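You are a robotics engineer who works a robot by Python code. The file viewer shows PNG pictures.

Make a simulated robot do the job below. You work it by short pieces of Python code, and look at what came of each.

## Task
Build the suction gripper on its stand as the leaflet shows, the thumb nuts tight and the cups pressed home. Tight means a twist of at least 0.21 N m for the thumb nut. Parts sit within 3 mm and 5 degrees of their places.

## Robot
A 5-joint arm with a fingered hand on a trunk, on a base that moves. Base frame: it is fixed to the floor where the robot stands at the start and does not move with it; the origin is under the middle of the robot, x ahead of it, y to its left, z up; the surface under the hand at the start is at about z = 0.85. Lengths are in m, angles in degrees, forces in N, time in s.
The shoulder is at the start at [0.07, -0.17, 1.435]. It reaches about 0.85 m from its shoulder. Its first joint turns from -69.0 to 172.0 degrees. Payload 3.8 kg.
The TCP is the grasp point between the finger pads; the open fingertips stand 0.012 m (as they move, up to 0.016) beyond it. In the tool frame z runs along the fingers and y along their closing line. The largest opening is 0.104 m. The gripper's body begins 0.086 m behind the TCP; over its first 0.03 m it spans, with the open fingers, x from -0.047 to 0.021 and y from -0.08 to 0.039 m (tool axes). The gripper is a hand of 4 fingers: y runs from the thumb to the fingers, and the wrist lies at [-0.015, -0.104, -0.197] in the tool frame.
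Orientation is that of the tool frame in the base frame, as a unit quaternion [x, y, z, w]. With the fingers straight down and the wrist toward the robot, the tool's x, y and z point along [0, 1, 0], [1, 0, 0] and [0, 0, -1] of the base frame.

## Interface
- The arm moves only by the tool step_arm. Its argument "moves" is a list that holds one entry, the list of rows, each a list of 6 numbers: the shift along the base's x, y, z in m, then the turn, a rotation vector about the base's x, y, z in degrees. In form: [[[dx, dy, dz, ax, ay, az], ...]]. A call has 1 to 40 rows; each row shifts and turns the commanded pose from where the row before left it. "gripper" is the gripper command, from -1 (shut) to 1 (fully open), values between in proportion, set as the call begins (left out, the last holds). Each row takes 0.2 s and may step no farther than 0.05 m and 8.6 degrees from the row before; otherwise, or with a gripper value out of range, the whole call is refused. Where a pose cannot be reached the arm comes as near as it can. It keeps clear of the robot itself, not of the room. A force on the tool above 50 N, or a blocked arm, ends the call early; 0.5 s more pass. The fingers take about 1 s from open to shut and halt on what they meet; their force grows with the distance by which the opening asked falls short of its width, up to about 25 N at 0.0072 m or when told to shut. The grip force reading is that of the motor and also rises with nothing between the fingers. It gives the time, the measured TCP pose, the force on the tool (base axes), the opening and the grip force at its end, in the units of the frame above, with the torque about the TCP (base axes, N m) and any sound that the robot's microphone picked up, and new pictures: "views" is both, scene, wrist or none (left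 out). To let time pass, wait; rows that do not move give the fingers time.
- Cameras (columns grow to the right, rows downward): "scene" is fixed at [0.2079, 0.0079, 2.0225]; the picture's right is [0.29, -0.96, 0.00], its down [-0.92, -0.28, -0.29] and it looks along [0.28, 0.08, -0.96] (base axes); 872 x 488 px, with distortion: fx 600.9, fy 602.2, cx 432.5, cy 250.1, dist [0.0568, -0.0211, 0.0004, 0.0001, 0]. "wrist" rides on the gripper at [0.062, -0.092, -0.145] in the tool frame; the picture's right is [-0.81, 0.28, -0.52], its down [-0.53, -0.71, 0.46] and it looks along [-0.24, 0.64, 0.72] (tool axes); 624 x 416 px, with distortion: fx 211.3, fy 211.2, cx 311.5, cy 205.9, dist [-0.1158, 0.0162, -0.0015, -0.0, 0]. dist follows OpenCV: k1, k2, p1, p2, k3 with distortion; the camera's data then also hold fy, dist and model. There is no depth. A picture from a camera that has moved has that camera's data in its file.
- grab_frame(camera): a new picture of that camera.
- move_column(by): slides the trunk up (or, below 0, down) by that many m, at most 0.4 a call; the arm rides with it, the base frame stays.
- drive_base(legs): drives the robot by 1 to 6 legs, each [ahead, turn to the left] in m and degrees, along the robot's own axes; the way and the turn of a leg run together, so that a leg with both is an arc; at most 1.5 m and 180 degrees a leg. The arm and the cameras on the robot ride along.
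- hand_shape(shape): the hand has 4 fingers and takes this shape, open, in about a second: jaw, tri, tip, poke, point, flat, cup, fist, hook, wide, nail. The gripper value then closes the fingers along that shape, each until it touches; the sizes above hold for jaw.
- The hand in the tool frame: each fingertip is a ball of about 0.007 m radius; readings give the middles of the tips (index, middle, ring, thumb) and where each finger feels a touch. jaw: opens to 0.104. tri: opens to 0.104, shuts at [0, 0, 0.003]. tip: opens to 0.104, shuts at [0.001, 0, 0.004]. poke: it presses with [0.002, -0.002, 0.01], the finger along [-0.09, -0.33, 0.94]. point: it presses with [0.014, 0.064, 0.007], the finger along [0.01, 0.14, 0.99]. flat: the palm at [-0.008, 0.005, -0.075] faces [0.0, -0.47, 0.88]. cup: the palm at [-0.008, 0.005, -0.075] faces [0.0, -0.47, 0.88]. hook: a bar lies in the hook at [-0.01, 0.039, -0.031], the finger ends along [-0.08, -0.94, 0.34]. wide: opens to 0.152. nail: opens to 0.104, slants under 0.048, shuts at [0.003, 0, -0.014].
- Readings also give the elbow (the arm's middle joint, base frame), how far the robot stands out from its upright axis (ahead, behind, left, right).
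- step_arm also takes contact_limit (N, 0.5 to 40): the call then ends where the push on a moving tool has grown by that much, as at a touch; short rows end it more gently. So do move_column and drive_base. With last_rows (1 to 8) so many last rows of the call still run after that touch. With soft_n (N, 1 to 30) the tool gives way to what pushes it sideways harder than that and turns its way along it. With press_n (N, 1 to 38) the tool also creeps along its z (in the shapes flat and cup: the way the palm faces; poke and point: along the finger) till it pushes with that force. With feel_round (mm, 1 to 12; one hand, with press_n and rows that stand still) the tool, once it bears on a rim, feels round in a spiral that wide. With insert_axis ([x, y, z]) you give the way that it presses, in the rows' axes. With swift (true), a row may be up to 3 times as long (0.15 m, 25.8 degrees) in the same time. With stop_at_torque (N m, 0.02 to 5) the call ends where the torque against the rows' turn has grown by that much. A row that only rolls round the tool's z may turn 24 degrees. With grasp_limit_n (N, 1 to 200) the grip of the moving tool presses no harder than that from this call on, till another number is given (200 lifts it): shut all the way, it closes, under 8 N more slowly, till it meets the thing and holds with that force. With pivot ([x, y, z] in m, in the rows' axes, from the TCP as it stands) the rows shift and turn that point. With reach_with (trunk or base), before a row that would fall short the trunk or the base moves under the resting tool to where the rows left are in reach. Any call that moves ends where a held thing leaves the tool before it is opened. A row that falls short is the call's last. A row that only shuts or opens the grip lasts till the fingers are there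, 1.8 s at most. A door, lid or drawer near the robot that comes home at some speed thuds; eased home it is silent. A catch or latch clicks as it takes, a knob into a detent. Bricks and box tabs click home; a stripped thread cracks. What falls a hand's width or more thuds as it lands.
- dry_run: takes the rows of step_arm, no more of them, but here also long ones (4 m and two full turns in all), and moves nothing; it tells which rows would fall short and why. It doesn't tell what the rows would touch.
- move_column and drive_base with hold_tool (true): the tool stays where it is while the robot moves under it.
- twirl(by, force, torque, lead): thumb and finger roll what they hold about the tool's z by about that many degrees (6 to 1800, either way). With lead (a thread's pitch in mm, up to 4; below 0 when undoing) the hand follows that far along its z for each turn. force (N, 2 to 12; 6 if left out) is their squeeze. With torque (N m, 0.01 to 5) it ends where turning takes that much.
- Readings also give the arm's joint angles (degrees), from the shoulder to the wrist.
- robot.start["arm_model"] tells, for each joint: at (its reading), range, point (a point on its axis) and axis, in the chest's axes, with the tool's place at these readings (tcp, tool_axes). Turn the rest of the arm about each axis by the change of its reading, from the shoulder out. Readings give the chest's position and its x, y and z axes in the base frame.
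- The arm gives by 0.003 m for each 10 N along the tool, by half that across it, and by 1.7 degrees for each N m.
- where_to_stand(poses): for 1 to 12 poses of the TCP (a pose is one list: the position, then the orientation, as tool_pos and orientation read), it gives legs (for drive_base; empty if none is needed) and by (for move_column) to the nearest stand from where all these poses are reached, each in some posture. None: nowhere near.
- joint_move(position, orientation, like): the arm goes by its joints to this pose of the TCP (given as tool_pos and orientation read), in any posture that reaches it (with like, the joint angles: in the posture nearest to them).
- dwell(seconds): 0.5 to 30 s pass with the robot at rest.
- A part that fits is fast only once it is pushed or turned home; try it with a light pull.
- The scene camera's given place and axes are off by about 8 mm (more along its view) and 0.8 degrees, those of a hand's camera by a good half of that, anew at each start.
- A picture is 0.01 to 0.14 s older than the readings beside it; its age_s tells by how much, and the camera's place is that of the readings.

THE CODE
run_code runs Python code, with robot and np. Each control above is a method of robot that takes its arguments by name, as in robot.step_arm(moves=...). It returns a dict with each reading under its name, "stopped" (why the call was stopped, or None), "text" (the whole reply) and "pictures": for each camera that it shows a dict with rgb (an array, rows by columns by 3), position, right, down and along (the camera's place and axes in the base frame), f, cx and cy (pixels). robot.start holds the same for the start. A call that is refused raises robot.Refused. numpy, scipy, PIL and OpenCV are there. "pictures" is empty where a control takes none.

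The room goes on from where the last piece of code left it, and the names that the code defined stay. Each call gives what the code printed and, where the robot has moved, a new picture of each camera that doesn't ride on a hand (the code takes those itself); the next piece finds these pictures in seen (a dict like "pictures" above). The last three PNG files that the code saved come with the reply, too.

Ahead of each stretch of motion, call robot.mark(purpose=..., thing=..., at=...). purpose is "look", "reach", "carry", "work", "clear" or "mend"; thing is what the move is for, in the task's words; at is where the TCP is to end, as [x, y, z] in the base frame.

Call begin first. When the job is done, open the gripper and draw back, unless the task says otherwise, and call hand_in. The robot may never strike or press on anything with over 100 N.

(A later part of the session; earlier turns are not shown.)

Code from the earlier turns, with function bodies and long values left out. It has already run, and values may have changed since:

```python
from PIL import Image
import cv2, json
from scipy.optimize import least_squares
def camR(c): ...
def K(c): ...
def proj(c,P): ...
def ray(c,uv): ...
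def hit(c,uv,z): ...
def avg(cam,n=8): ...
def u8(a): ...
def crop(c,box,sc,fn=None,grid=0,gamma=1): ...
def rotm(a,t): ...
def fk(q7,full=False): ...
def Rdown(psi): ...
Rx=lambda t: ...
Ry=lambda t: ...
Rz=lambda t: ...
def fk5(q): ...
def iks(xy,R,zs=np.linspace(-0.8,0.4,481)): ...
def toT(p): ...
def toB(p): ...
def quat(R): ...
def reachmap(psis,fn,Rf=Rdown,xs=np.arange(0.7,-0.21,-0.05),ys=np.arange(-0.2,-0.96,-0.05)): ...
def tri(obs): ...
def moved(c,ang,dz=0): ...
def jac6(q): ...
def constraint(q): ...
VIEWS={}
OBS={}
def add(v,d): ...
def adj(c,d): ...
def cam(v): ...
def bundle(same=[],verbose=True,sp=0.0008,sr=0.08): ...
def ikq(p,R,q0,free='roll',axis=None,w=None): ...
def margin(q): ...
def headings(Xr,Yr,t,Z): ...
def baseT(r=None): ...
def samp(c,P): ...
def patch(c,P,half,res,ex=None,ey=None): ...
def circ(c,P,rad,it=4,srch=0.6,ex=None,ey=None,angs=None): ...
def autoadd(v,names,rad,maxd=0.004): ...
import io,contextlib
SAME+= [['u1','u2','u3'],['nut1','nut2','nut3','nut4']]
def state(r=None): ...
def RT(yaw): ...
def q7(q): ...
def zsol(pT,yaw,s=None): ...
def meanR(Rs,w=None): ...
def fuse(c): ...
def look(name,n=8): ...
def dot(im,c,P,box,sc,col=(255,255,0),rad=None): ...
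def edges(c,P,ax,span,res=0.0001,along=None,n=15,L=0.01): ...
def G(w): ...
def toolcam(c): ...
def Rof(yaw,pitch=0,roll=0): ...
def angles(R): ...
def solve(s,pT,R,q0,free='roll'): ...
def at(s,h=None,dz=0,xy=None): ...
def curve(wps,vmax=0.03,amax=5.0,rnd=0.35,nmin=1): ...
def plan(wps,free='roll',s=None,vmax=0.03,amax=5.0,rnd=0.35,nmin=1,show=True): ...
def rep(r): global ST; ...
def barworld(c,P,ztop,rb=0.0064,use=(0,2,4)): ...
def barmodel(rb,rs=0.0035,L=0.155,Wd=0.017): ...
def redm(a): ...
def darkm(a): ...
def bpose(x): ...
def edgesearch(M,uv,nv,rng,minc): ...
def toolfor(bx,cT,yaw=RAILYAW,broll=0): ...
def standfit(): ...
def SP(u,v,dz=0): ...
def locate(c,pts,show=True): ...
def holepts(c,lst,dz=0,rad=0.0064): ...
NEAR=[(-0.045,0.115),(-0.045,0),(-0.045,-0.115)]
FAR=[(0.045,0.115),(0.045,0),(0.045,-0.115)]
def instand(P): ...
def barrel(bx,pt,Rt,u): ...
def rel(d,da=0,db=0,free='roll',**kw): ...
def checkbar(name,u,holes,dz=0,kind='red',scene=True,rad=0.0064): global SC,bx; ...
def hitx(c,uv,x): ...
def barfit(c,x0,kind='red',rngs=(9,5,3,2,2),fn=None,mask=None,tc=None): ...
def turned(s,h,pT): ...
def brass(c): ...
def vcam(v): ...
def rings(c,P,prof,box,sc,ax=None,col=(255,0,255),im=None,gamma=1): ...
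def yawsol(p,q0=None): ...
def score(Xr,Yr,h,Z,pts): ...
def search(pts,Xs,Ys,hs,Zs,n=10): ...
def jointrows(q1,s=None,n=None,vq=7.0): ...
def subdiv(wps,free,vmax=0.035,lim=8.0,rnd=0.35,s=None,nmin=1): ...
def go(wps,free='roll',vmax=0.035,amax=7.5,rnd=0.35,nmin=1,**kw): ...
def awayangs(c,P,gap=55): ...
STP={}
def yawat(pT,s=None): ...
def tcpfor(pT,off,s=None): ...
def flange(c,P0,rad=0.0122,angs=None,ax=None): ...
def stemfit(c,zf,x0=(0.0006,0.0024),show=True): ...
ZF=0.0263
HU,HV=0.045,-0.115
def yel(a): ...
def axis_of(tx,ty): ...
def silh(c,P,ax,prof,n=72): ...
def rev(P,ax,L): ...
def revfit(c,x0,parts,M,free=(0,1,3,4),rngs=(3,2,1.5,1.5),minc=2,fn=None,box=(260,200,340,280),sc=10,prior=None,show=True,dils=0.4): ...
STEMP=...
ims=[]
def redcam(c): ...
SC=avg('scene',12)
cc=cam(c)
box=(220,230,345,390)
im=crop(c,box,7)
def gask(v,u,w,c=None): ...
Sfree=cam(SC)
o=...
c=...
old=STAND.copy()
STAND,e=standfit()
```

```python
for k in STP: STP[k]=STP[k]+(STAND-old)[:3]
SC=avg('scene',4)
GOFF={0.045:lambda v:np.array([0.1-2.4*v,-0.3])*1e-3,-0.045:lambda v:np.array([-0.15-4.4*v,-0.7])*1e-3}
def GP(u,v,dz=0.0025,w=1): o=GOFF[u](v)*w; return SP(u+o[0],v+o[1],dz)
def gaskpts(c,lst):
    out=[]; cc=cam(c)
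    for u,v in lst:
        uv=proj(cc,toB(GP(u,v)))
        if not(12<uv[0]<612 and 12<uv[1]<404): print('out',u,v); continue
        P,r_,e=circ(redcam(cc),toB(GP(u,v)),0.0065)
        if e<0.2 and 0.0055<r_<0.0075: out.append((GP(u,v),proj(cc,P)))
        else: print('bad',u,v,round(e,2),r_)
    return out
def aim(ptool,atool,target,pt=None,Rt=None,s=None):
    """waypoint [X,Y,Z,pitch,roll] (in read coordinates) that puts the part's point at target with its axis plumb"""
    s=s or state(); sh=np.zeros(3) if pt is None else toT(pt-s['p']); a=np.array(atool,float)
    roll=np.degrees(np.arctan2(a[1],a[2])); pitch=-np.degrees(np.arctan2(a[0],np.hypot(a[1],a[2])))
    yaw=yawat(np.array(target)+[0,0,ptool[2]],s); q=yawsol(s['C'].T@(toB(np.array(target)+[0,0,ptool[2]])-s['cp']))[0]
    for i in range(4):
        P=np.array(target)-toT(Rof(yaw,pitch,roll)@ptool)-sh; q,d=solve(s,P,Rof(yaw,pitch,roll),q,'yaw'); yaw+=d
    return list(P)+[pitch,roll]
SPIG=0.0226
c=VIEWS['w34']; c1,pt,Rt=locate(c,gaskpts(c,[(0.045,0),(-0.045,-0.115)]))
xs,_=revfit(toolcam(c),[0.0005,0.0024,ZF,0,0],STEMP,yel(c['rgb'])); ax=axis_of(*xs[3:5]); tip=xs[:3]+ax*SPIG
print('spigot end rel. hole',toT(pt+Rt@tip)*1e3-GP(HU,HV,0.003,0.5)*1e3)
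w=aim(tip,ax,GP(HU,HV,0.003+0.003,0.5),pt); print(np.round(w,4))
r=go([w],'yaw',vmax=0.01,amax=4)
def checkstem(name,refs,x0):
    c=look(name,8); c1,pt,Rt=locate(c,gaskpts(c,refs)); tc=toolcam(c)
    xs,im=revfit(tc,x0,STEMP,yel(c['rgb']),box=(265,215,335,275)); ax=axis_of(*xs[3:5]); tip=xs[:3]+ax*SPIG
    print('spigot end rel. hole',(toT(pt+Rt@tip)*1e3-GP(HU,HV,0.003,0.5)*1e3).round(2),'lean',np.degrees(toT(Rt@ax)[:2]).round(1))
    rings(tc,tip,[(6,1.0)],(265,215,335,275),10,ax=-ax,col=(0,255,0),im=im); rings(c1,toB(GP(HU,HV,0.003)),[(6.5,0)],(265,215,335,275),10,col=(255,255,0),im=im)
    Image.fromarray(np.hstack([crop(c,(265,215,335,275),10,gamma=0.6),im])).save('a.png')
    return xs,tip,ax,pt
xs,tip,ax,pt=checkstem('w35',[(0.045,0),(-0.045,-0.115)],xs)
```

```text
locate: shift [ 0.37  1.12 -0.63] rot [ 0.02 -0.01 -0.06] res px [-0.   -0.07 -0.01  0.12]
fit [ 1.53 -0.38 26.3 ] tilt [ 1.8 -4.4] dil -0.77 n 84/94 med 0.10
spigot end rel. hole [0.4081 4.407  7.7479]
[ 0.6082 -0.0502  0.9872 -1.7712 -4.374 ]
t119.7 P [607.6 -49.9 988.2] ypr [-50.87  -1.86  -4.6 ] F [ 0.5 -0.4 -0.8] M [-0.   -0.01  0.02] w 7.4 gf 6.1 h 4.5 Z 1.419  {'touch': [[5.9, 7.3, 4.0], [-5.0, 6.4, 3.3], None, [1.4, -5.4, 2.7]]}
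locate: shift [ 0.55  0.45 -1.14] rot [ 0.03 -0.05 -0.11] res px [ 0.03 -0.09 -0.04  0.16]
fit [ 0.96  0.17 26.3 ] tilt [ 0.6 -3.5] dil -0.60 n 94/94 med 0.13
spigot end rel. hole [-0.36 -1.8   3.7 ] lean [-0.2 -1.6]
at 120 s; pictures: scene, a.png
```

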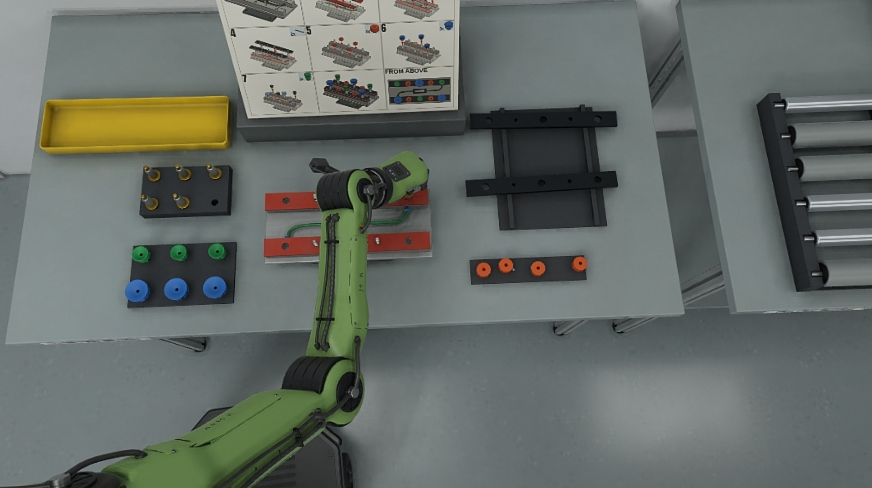

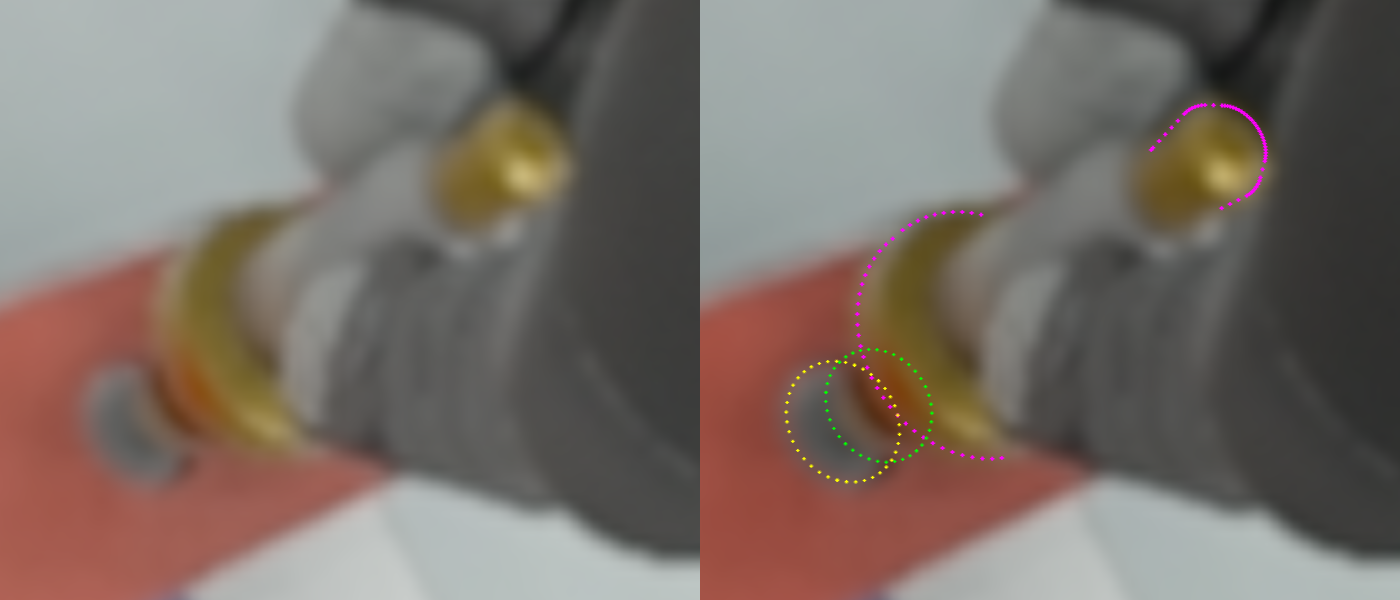

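```python
s=state(); y,p_,r_=angles(s['R']); P=toT(s['p'])
r=go([list(P+[0.0002,0.001,-0.002])+[p_,r_],list(P+[0.0002,0.001,-0.014])+[p_,r_]],'yaw',vmax=0.004,contact_limit=2.0)
xs,tip,ax,pt=checkstem('w36',[(0.045,0),(-0.045,-0.115)],xs)
```

```text
t121.2 P [607.4 -49.1 973. ] ypr [-49.53  -1.8   -4.45] F [-0.3  0.  -0.6] M [-0.02  0.01  0.  ] w 6.9 gf 6.1 h 4.5 Z 1.419  {'touch': [[5.8, 7.3, 4.7], [-4.7, 5.4, 2.2], None, [0.9, -5.2, 3.5]]}
locate: shift [ 0.27  0.07 -0.73] rot [ 0.03 -0.04 -0.1 ] res px [ 0.03 -0.08 -0.04  0.13]
fit [ 1.88  0.98 26.3 ] tilt [ 2.5 -2.6] dil -0.57 n 88/96 med 0.10
spigot end rel. hole [  1.38  -0.61 -11.33] lean [ 1.7 -1. ]
at 121 s; pictures: scene, a.png
```

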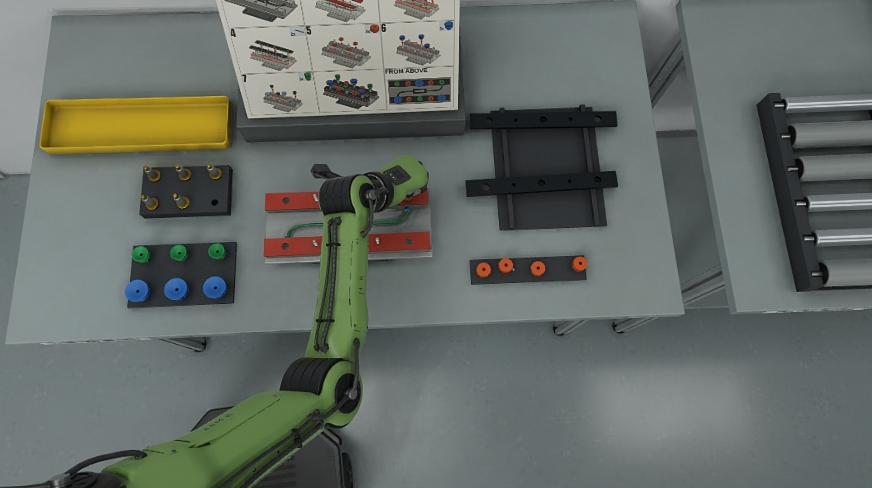

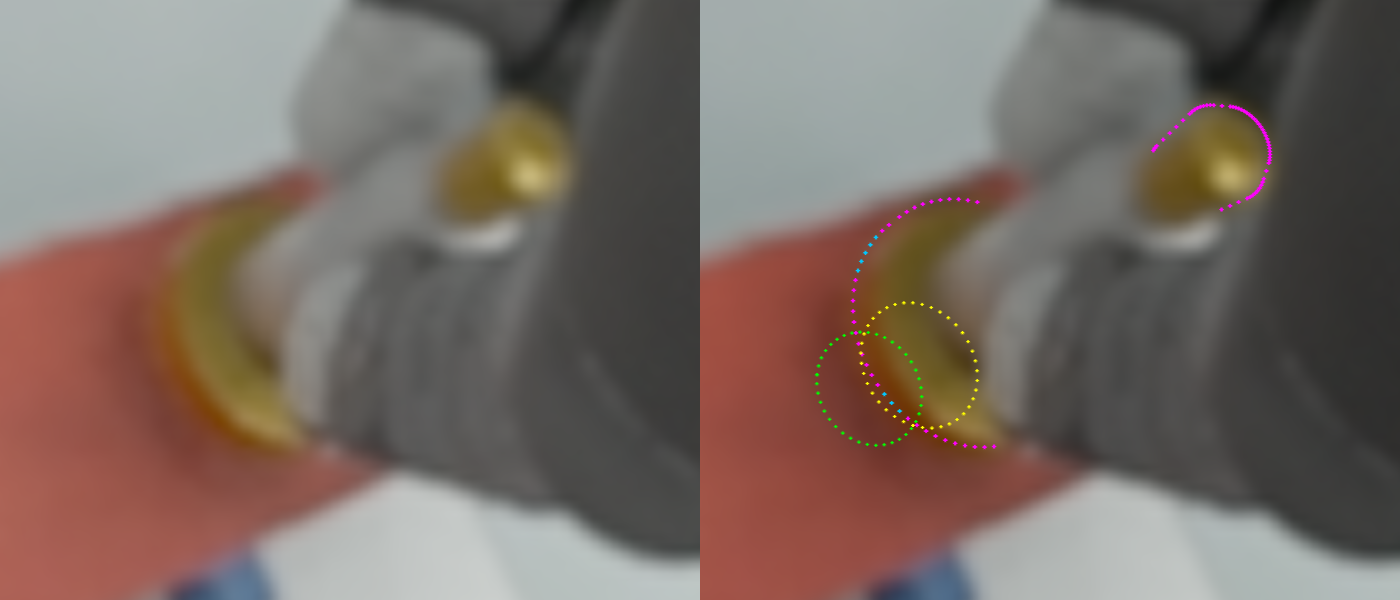

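```python
r=rel([-0.4,0.2,-11],free='yaw',vmax=0.003,contact_limit=3.0)
xs,tip,ax,pt=checkstem('w37',[(0.045,0),(-0.045,-0.115)],xs)
```

```text
t123.1 P [608.2 -48.5 964.2] ypr [-48.66  -1.86  -4.54] F [0.  0.1 1. ] M [ 0.01 -0.01  0.  ] w 7.4 gf 7.5 h 4.5 Z 1.418 STOP stopped in row 6: the force on the tool changed by as much as was asked; the commanded pose now lies on the row's line, as far along as the tool got {'touch': [[5.6, 6.2, 3.0], [-5.3, 5.7, 2.9], None, [0.8, -5.0, 2.7]], 'stopped in row 6': "the force on the tool changed by as much as was asked; the commanded pose now lies on the row's line, as far along as the tool got"}
locate: shift [ 0.09 -0.18 -0.3 ] rot [ 0.02 -0.02 -0.08] res px [ 0.03 -0.07 -0.02  0.12]
fit [ 0.95  2.22 26.3 ] tilt [ 1.4 -1.1] dil -0.54 n 95/95 med 0.16
spigot end rel. hole [  2.03  -2.7  -19.15] lean [ 1.9 -2.9]
at 123 s; pictures: scene, a.png
```

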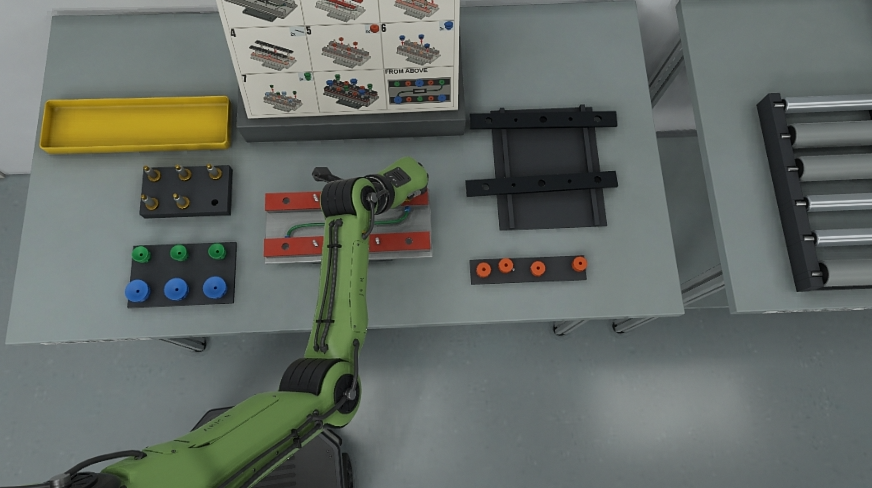

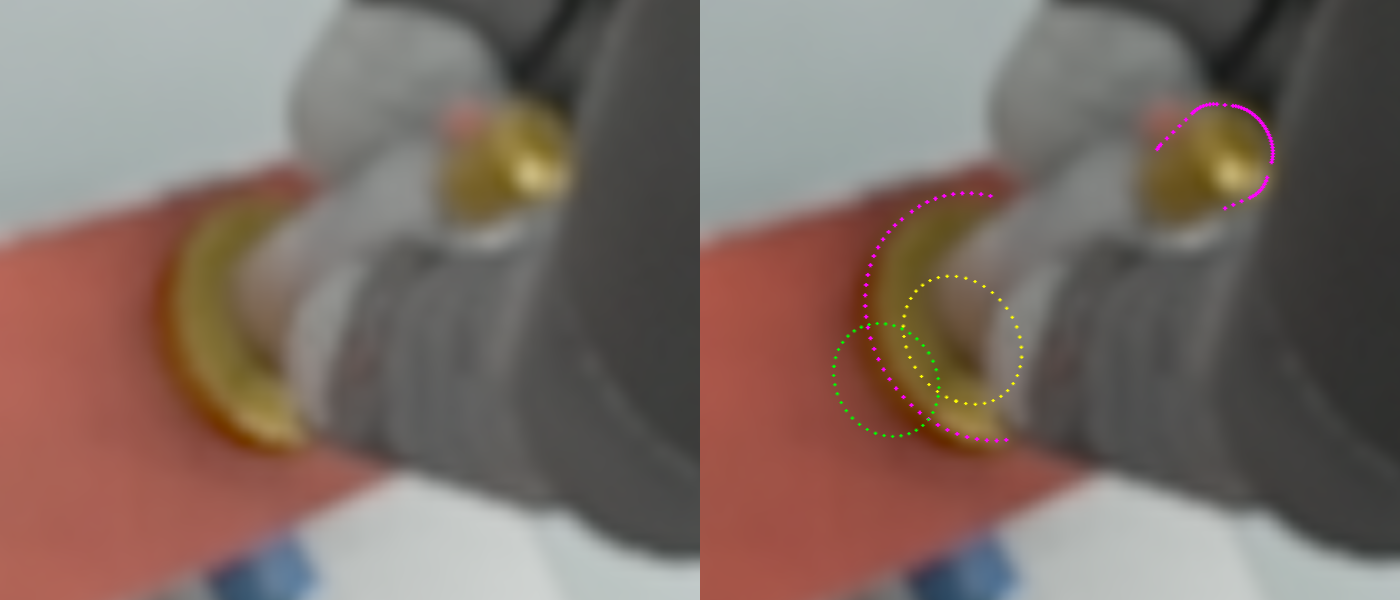

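```python
SAX=axis_of(1.0,-3.5); SFL=np.array([0.0010,0.0003,ZF])   # stem's axis and flange in the hand
def stem_approach(k,lift=True):
    s=state(); y,p_,r_=angles(s['R']); P=toT(s['p'])
    w=aim(SFL,SAX,STP[k]); robot.mark(purpose='reach',thing='stem',at=toB(w[:3]).tolist())
    wps=[[P[0],P[1],1.012,p_,r_],[w[0],w[1]-0.04,1.005,w[3],w[4]],[w[0],w[1],0.965,w[3],w[4]],[w[0],w[1],0.928,w[3],w[4]]]
    r=go(wps,'yaw')
    c=look('a'+k,6); F,r_,e=flange(c,STP[k],angs=None); print('seen',((F-STP[k])*1e3).round(1),round(r_*1e3,1),round(e,2))
    crop(c,(220,160,380,310),5,'b.png',20)
    assert e<0.35 and np.linalg.norm(F-STP[k])<0.003
    w=aim(SFL,SAX,0.5*(F+STP[k]),c['tp']); return w
def stem_grip(w):
    r=go([w],'yaw',contact_limit=3,vmax=0.015)
    assert not r['stopped']
    r=rep(robot.step_arm(moves=[[[0]*6]],gripper=-1,grasp_limit_n=9))
    assert sum(t is not None for t in r['touch'])>=3
    c=look('g',6); xs,im=revfit(toolcam(c),np.r_[SFL,1,-3.5],STEMP,yel(c['rgb']),box=(265,215,335,275)); return xs
robot.mark(purpose='clear',thing='first stem',at=toB([0.608,-0.048,1.01]).tolist())
r=rep(robot.step_arm(moves=[[[0]*6]],gripper=G(0.027)))
w=stem_approach('FR'); print(w)
```

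```text
t124.6 P [608.2 -48.7 964. ] ypr [-48.66  -1.86  -4.54] F [-1.3  0.2  0.8] M [ 0.03  0.02 -0.02] w 28.4 gf 0.0 h 4.5 Z 1.418  {'mean force': [-0.06, 0.15, 0.51]}
t128.9 P [696.1 334.5 927.7] ypr [ 8.16 -0.94 -3.47] F [ 0.6 -2.   0.1] M [ 0.03 -0.01 -0.01] w 28.7 gf 0.1 h 4.5 Z 1.419  
seen [ 0.2 -0.4  0. ] 12.2 0.12
[np.float64(0.6966349283249922), np.float64(0.3335358782384763), np.float64(0.9032796099938097), np.float64(-0.9981351761219428), np.float64(-3.5)]
at 129 s; pictures: scene, b.png
```

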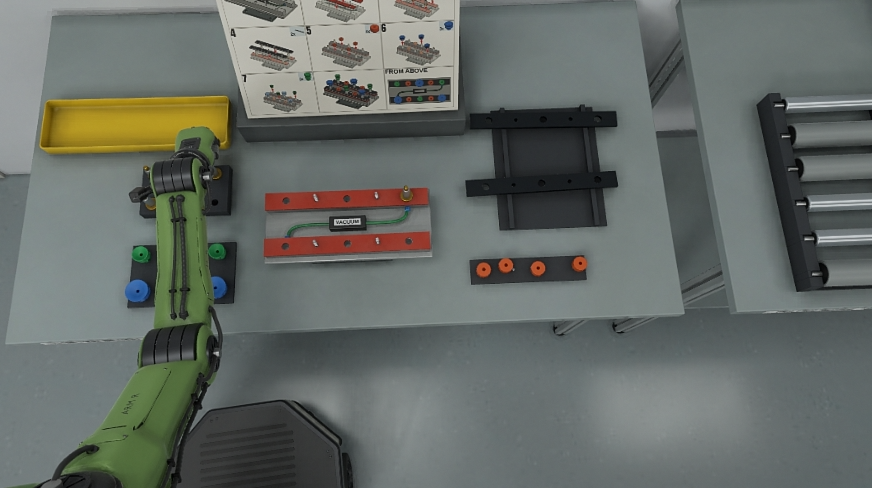

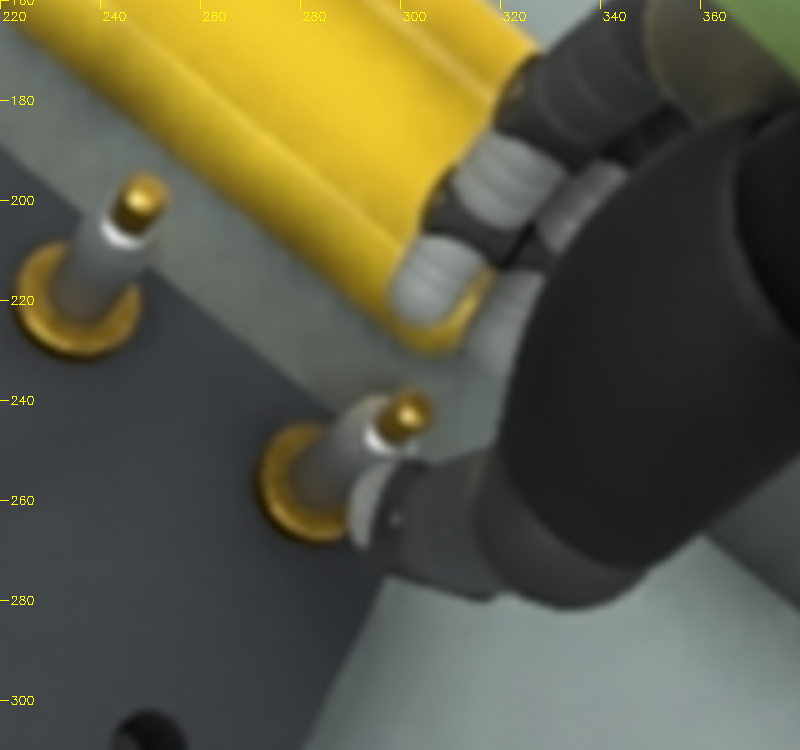

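```python
def stem_carry(u,v,refs,zc=1.017):
    global HU,HV
    HU,HV=u,v
    s=state(); y,p_,r_=angles(s['R']); P=toT(s['p'])
    w=aim(SFL+SAX*SPIG,SAX,GP(u,v,0.003+0.006,0.5)); robot.mark(purpose='carry',thing='stem',at=toB(np.array(w[:3])-[0,0,0.026]).tolist())
    d=np.array(w[:2])-P[:2]; d/=np.linalg.norm(d)
    wps=[[P[0],P[1],0.965,p_,r_],[P[0]+0.01*d[0],P[1]+0.01*d[1],zc,p_,r_],[w[0],w[1],zc,w[3],w[4]],w]
    rows,e=subdiv(wps,'yaw',0.032,7.5,0.35)
    r=rep(robot.step_arm(moves=[rows]))
    return checkstem('h',refs,np.r_[SFL,1,-3.5])
xs=stem_grip(w)
xs,tip,ax,pt=stem_carry(-0.045,-0.115,[(0.045,0),(-0.045,0)])
crop(VIEWS['h'],(60,120,420,416),3,'b.png',20)
```

```text
t130.4 P [695.8 332.4 904.1] ypr [ 8.07 -1.16 -3.48] F [-0.3 -0.1 -0.5] M [-0.05 -0.01 -0.03] w 28.7 gf 0.0 h 4.5 Z 1.419  
t131.9 P [696.2 332.6 903.8] ypr [ 8.07 -1.16 -3.48] F [-0.2  0.3 -0.4] M [0.02 0.02 0.01] w 9.1 gf 6.5 h 4.5 Z 1.419  {'mean force': [0.13, 0.19, 0.1], 'touch': [[5.5, 7.6, 4.1], [-4.3, 5.6, 3.1], None, [0.7, -5.2, 2.8]]}
fit [ 0.8   1.46 26.3 ] tilt [-1.2  0.6] dil -0.07 n 71/94 med 0.08
t136.4 P [518.2 -48.8 989.1] ypr [-69.54  -0.94  -3.62] F [-0.1 -1.5 -0.3] M [0.01 0.01 0.01] w 5.7 gf 9.1 h 4.5 Z 1.419  {'touch': [[5.7, 6.9, 3.9], [-4.8, 5.3, 3.2], None, [1.2, -5.3, 2.2]]}
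locate: shift [-0.42 -0.22  0.17] rot [-0.    0.   -0.07] res px [ 0.1  -0.08 -0.08  0.09]
fit [ 1.68 -1.72 26.3 ] tilt [ 0.3 -6.5] dil -0.73 n 84/95 med 0.13
spigot end rel. hole [-1.79  2.05  5.65] lean [-1.6  2.5]
at 136 s; pictures: scene, a.png, b.png
```

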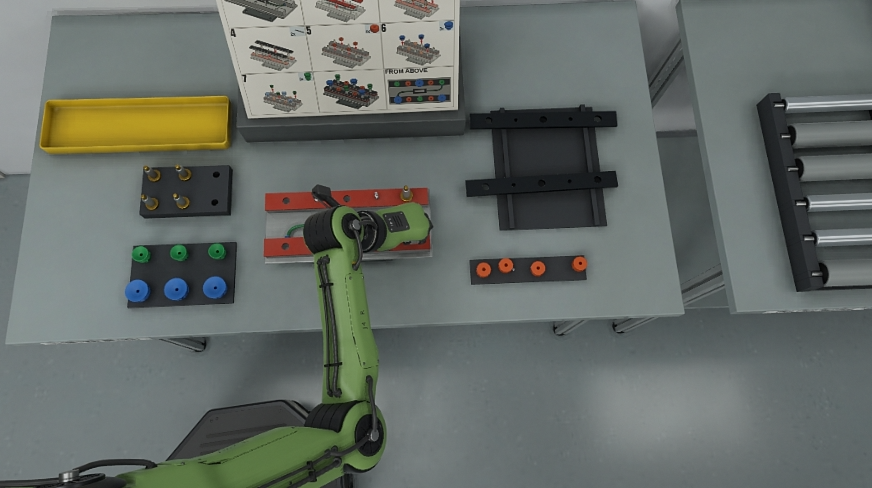

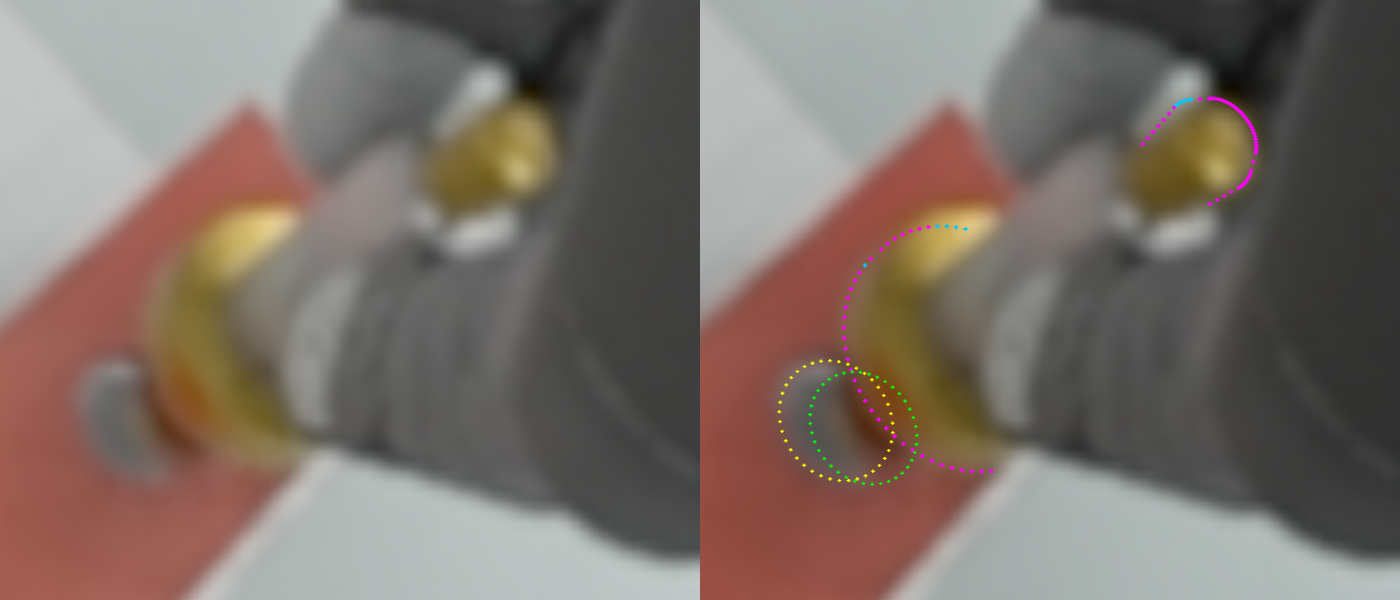

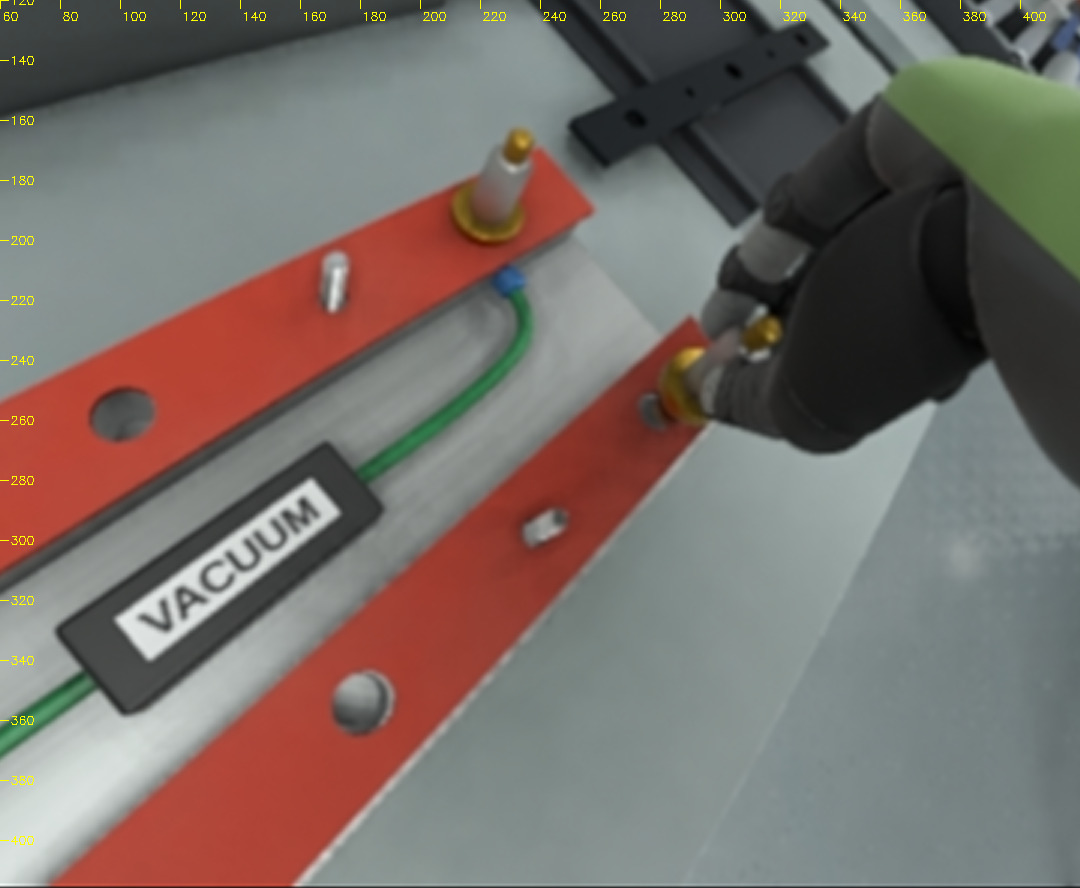

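```python
STEMP=[([(11.9,-1),(12.6,-0.3),(12.6,2.0),(11.9,2.8)],(85,280)),([(3.6,-35),(3.6,-38),(4.2,-40.5),(3.2,-42.5),(1,-43.5)],(-80,170))]
def stemM(a): return yel(a)+0.25*np.minimum(a[...,1]-0.5*a[...,0],40)
ims=[]
for v in('w34','w35','h'):
    x,im=revfit(toolcam(VIEWS[v]),np.r_[SFL,1,-3.5],STEMP,stemM(VIEWS[v]['rgb']),box=(272,215,332,270),rngs=(4,3,2.5,2,2),dils=0.15)
    tc=toolcam(VIEWS[v]); rings(tc,x[:3]+axis_of(*x[3:5])*0.0206,[(6,1.5),(4.5,0)],(272,215,332,270),10,ax=-axis_of(*x[3:5]),col=(0,255,0),im=im); ims.append(im)
Image.fromarray(np.hstack(ims)).save('a.png')
```

```text
fit [ 1.03  0.24 26.3 ] tilt [ 1.2 -3.3] dil -0.65 n 90/94 med 0.13
fit [ 0.89  0.95 26.3 ] tilt [ 0.5 -2.3] dil -0.47 n 85/94 med 0.10
fit [ 1.29 -1.08 26.3 ] tilt [-0.3 -5.5] dil -0.67 n 89/92 med 0.16
at 136 s; pictures: a.png
```

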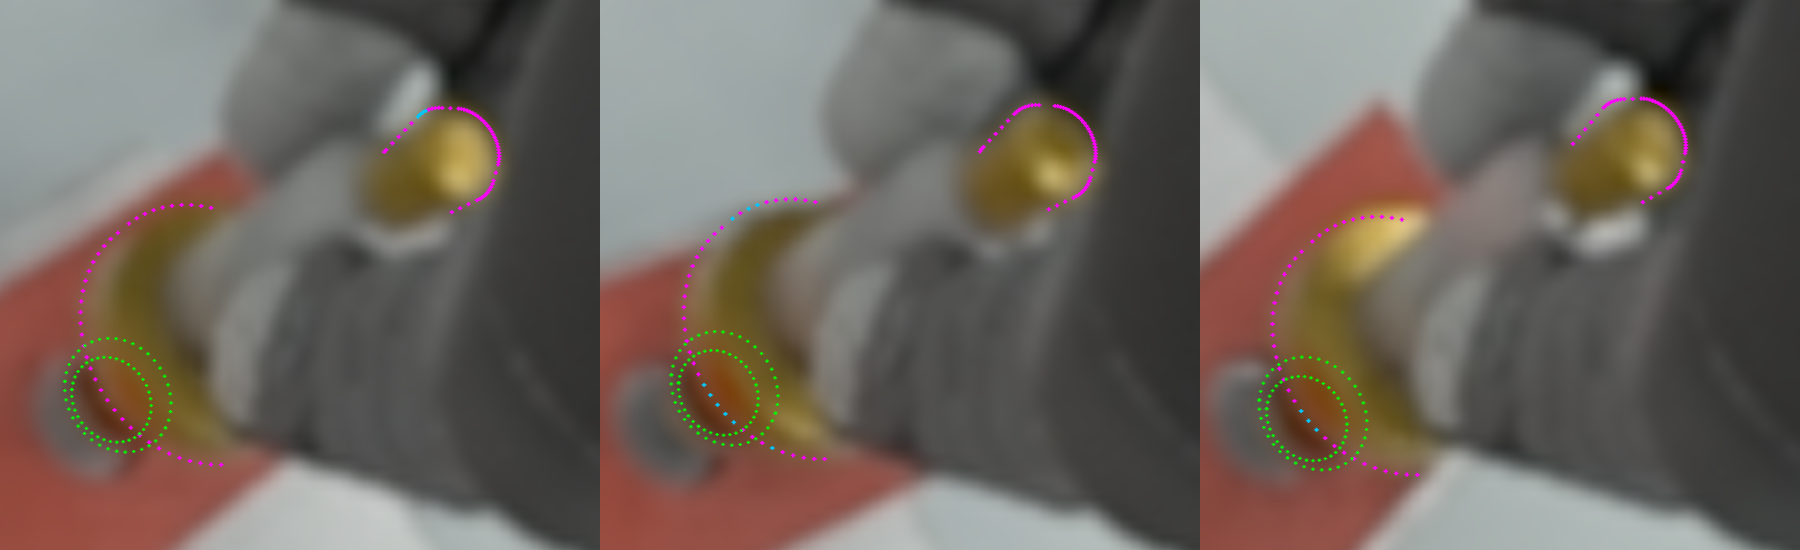

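```python
STEMP=[([(11.5,-1),(12.2,-0.3),(12.2,2.0),(11.5,2.8)],(85,280)),([(3.1,-35),(3.1,-38),(3.6,-40.5),(2.8,-42.3),(1,-43.2)],(-80,170))]
ims=[]
for v in('w32','g','w37','w34','w35','h'):
    x,im=revfit(toolcam(VIEWS[v]),np.r_[SFL,1,-3.5],STEMP,stemM(VIEWS[v]['rgb']),box=(272,215,332,270),rngs=(4,3,2.5,2,2),dils=0.15)
    tc=toolcam(VIEWS[v]); rings(tc,x[:3]+axis_of(*x[3:5])*0.0206,[(6,1.5)],(272,215,332,270),10,ax=-axis_of(*x[3:5]),col=(0,255,0),im=im); ims.append(im)
Image.fromarray(np.hstack(ims[3:])).save('a.png')
```

```text
fit [-0.58  3.35 26.3 ] tilt [-2.   1.5] dil -0.10 n 91/91 med 0.14
fit [ 0.53  1.77 26.3 ] tilt [-2.7  3.1] dil -0.30 n 83/90 med 0.12
fit [-0.3   2.54 26.3 ] tilt [-0.2 -0.8] dil 0.06 n 91/91 med 0.16
fit [ 0.83  0.44 26.3 ] tilt [ 1.  -2.9] dil -0.07 n 90/90 med 0.13
fit [ 0.54  1.17 26.3 ] tilt [-0.1 -1.9] dil 0.17 n 86/90 med 0.11
fit [ 1.02 -0.69 26.3 ] tilt [-0.8 -4.6] dil 0.02 n 86/89 med 0.18
at 136 s; pictures: a.png
```

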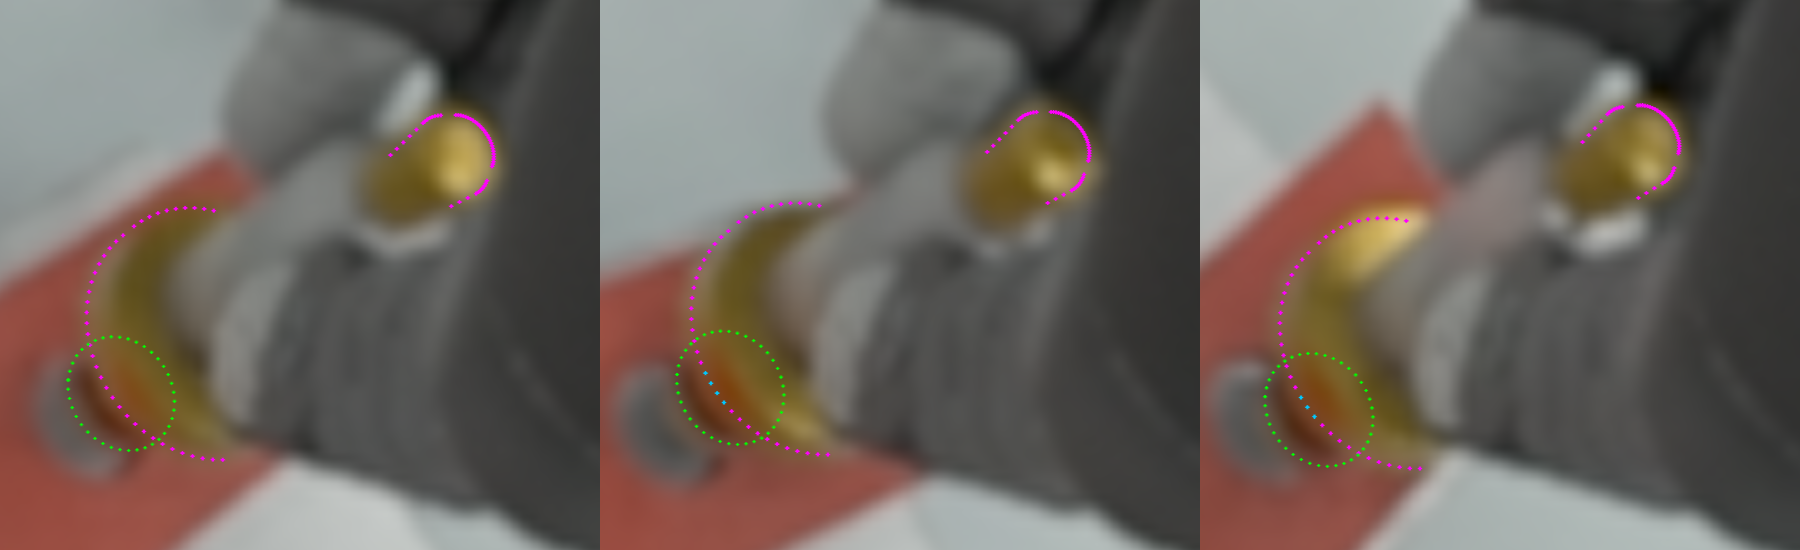

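```python
SPIG=0.0206
def checkstem(name,refs,x0,new=True):
    c=look(name,8) if new else VIEWS[name]; c1,pt,Rt=locate(c,gaskpts(c,refs)); tc=toolcam(c)
    xs,im=revfit(tc,x0,STEMP,stemM(c['rgb']),box=(265,215,335,275),rngs=(4,3,2.5,2,2),dils=0.15)
    xs=xs+[0.00045,-0.0006,0,0.9,-1.3]; ax=axis_of(*xs[3:5]); tip=xs[:3]+ax*SPIG
    print('spigot end rel. hole',(toT(pt+Rt@tip)*1e3-GP(HU,HV,0.003,0.5)*1e3).round(2),'lean',np.degrees(toT(Rt@ax)[:2]).round(1))
    rings(tc,tip,[(6,1.5)],(265,215,335,275),10,ax=-ax,col=(0,255,0),im=im); rings(c1,toB(GP(HU,HV,0.003)),[(6.5,0)],(265,215,335,275),10,col=(255,255,0),im=im)
    Image.fromarray(np.hstack([crop(c,(265,215,335,275),10,gamma=0.6),im])).save('a.png')
    return xs,tip,ax,pt
def stem_insert(tip,ax,pt):
    s=state(); y,p_,r_=angles(s['R']); acur=Rof(0,p_,r_).T@np.array([0,0,-1.]); a=0.5*(ax+acur); a/=np.linalg.norm(a)
    w1=aim(tip,a,GP(HU,HV,0.003+0.003,0.5),pt); w2=aim(tip,a,GP(HU,HV,0.003-0.0205,0.5),pt)
    r=go([w1,w2],'yaw',vmax=0.004,amax=2,rnd=0.3,contact_limit=3.0)
    z=toT(state()['p'])[2]; print('TCP z %.1f'%(z*1e3)); return z
xs,tip,ax,pt=checkstem('h',[(0.045,0),(-0.045,0)],np.r_[SFL,1,-3.5],new=False)
z=stem_insert(tip,ax,pt)
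c=look('i',6); crop(c,(200,150,380,300),5,'b.png',20)
```

```text
locate: shift [-0.42 -0.22  0.17] rot [-0.    0.   -0.07] res px [ 0.1  -0.08 -0.08  0.09]
fit [ 1.02 -0.69 26.3 ] tilt [-0.8 -4.6] dil 0.02 n 86/89 med 0.18
spigot end rel. hole [-1.79  1.25  7.67] lean [-1.6  1.9]
t138.9 P [518.6 -49.7 964.3] ypr [-61.82  -0.61  -4.79] F [-1.9  0.8  1.6] M [ 0.02  0.02 -0.02] w 5.2 gf 9.2 h 4.5 Z 1.419 STOP stopped in row 10: the force on the tool changed by as much as was asked; the commanded pose now lies on the row's line, as far along as the tool got {'touch': [[6.3, 7.2, 3.9], [-5.5, 4.0, 3.2], None, [1.1, -5.3, 3.5]], 'stopped in row 10': "the force on the tool changed by as much as was asked; the commanded pose now lies on the row's line, as far along as the tool got"}
TCP z 964.6
at 139 s; pictures: scene, a.png, b.png
```

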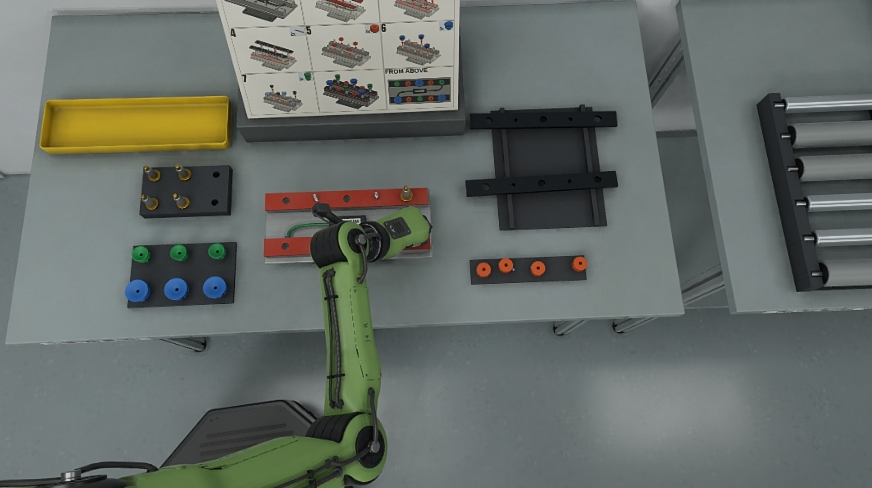

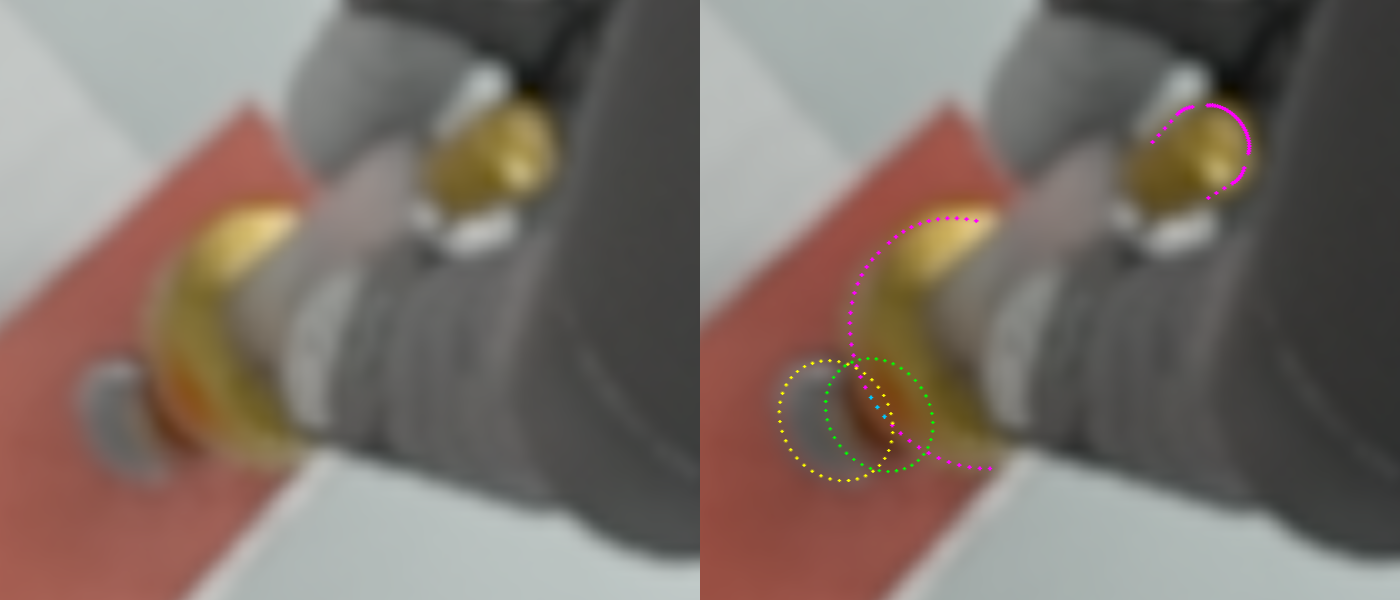

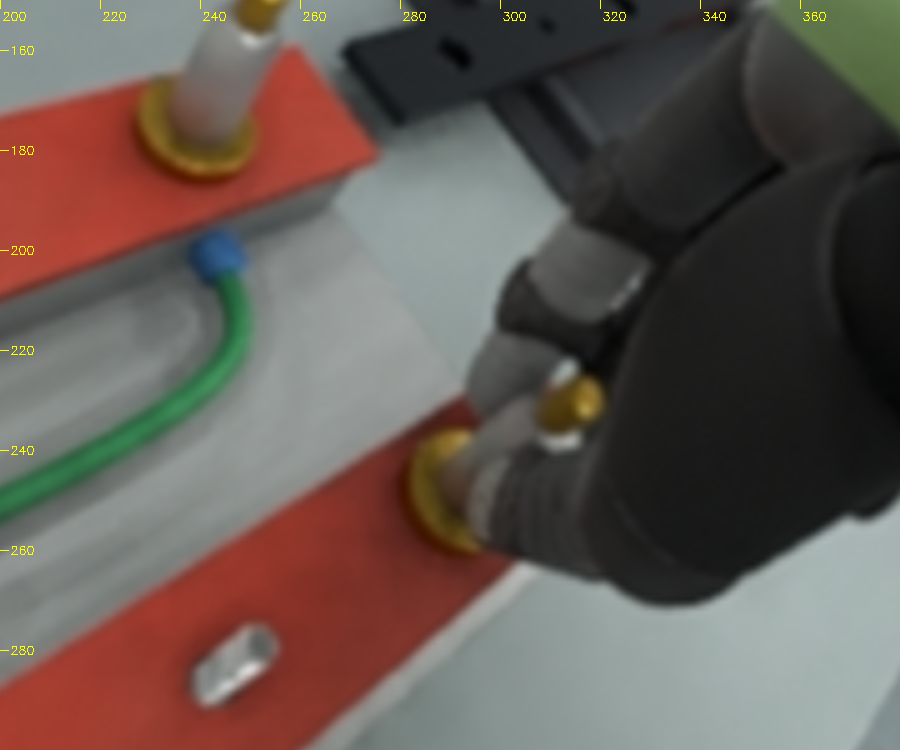

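```python
def stem_grip(w):
    r=go([w],'yaw',contact_limit=3,vmax=0.015)
    assert not r['stopped']
    r=rep(robot.step_arm(moves=[[[0]*6]],gripper=-1,grasp_limit_n=8))
    assert sum(t is not None for t in r['touch'])>=3
def stem_release():
    P=toT(state()['p']); robot.mark(purpose='clear',thing='stem',at=toB([P[0],P[1],1.01]).tolist())
    r=rep(robot.step_arm(moves=[[[0]*6]],gripper=G(0.027)))
stem_release(); w=stem_approach('NC'); stem_grip(w)
xs,tip,ax,pt=stem_carry(0.045,0,[(0.045,0.115),(-0.045,0),(-0.045,0.115)])
```

```text
t140.3 P [519.4 -49.4 964.5] ypr [-61.82  -0.61  -4.79] F [-0.5 -0.   0.2] M [ 0.01 -0.03  0.03] w 25.8 gf 0.1 h 4.5 Z 1.419  {'mean force': [-0.29, -0.17, 0.51]}
t144.6 P [636.3 395.4 929.2] ypr [17.34 -0.91 -3.56] F [-0.2  0.4  0.4] M [-0.03  0.02  0.03] w 25.9 gf 0.2 h 4.5 Z 1.419  
seen [ 0.7 -0.5  0. ] 12.0 0.09
t146.1 P [638.  392.8 901.7] ypr [17.   -1.3  -3.38] F [1.  0.4 0. ] M [-0.01  0.01 -0.02] w 25.9 gf 0.0 h 4.5 Z 1.418  
t147.4 P [638.1 392.6 902. ] ypr [17.   -1.3  -3.38] F [-0.2 -0.5  0.7] M [ 0.01  0.02 -0.02] w 6.3 gf 3.9 h 4.5 Z 1.419  {'mean force': [0.26, 0.07, 0.04], 'touch': [[6.6, 5.8, 3.8], [-3.5, 5.0, 3.6], None, [-0.3, -6.1, 4.2]]}
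t151.2 P [607.5  65.2 988.1] ypr [-35.12  -0.73  -3.47] F [ 0.1 -0.  -0.9] M [-0.04  0.   -0.01] w 5.3 gf 7.0 h 4.5 Z 1.419  {'touch': [[6.6, 6.1, 3.8], [-4.1, 4.8, 3.1], None, [0.0, -5.7, 3.4]]}
locate: shift [ 0.52  0.02 -0.88] rot [ 0.01 -0.01 -0.02] res px [ 0.11  0.01 -0.03 -0.04 -0.06  0.02]
fit [ 0.55  1.97 26.3 ] tilt [-0.7 -1.8] dil 0.02 n 88/90 med 0.17
spigot end rel. hole [ 0.53 -0.92  5.75] lean [ 0.1 -0.7]
at 151 s; pictures: scene, b.png, a.png
```

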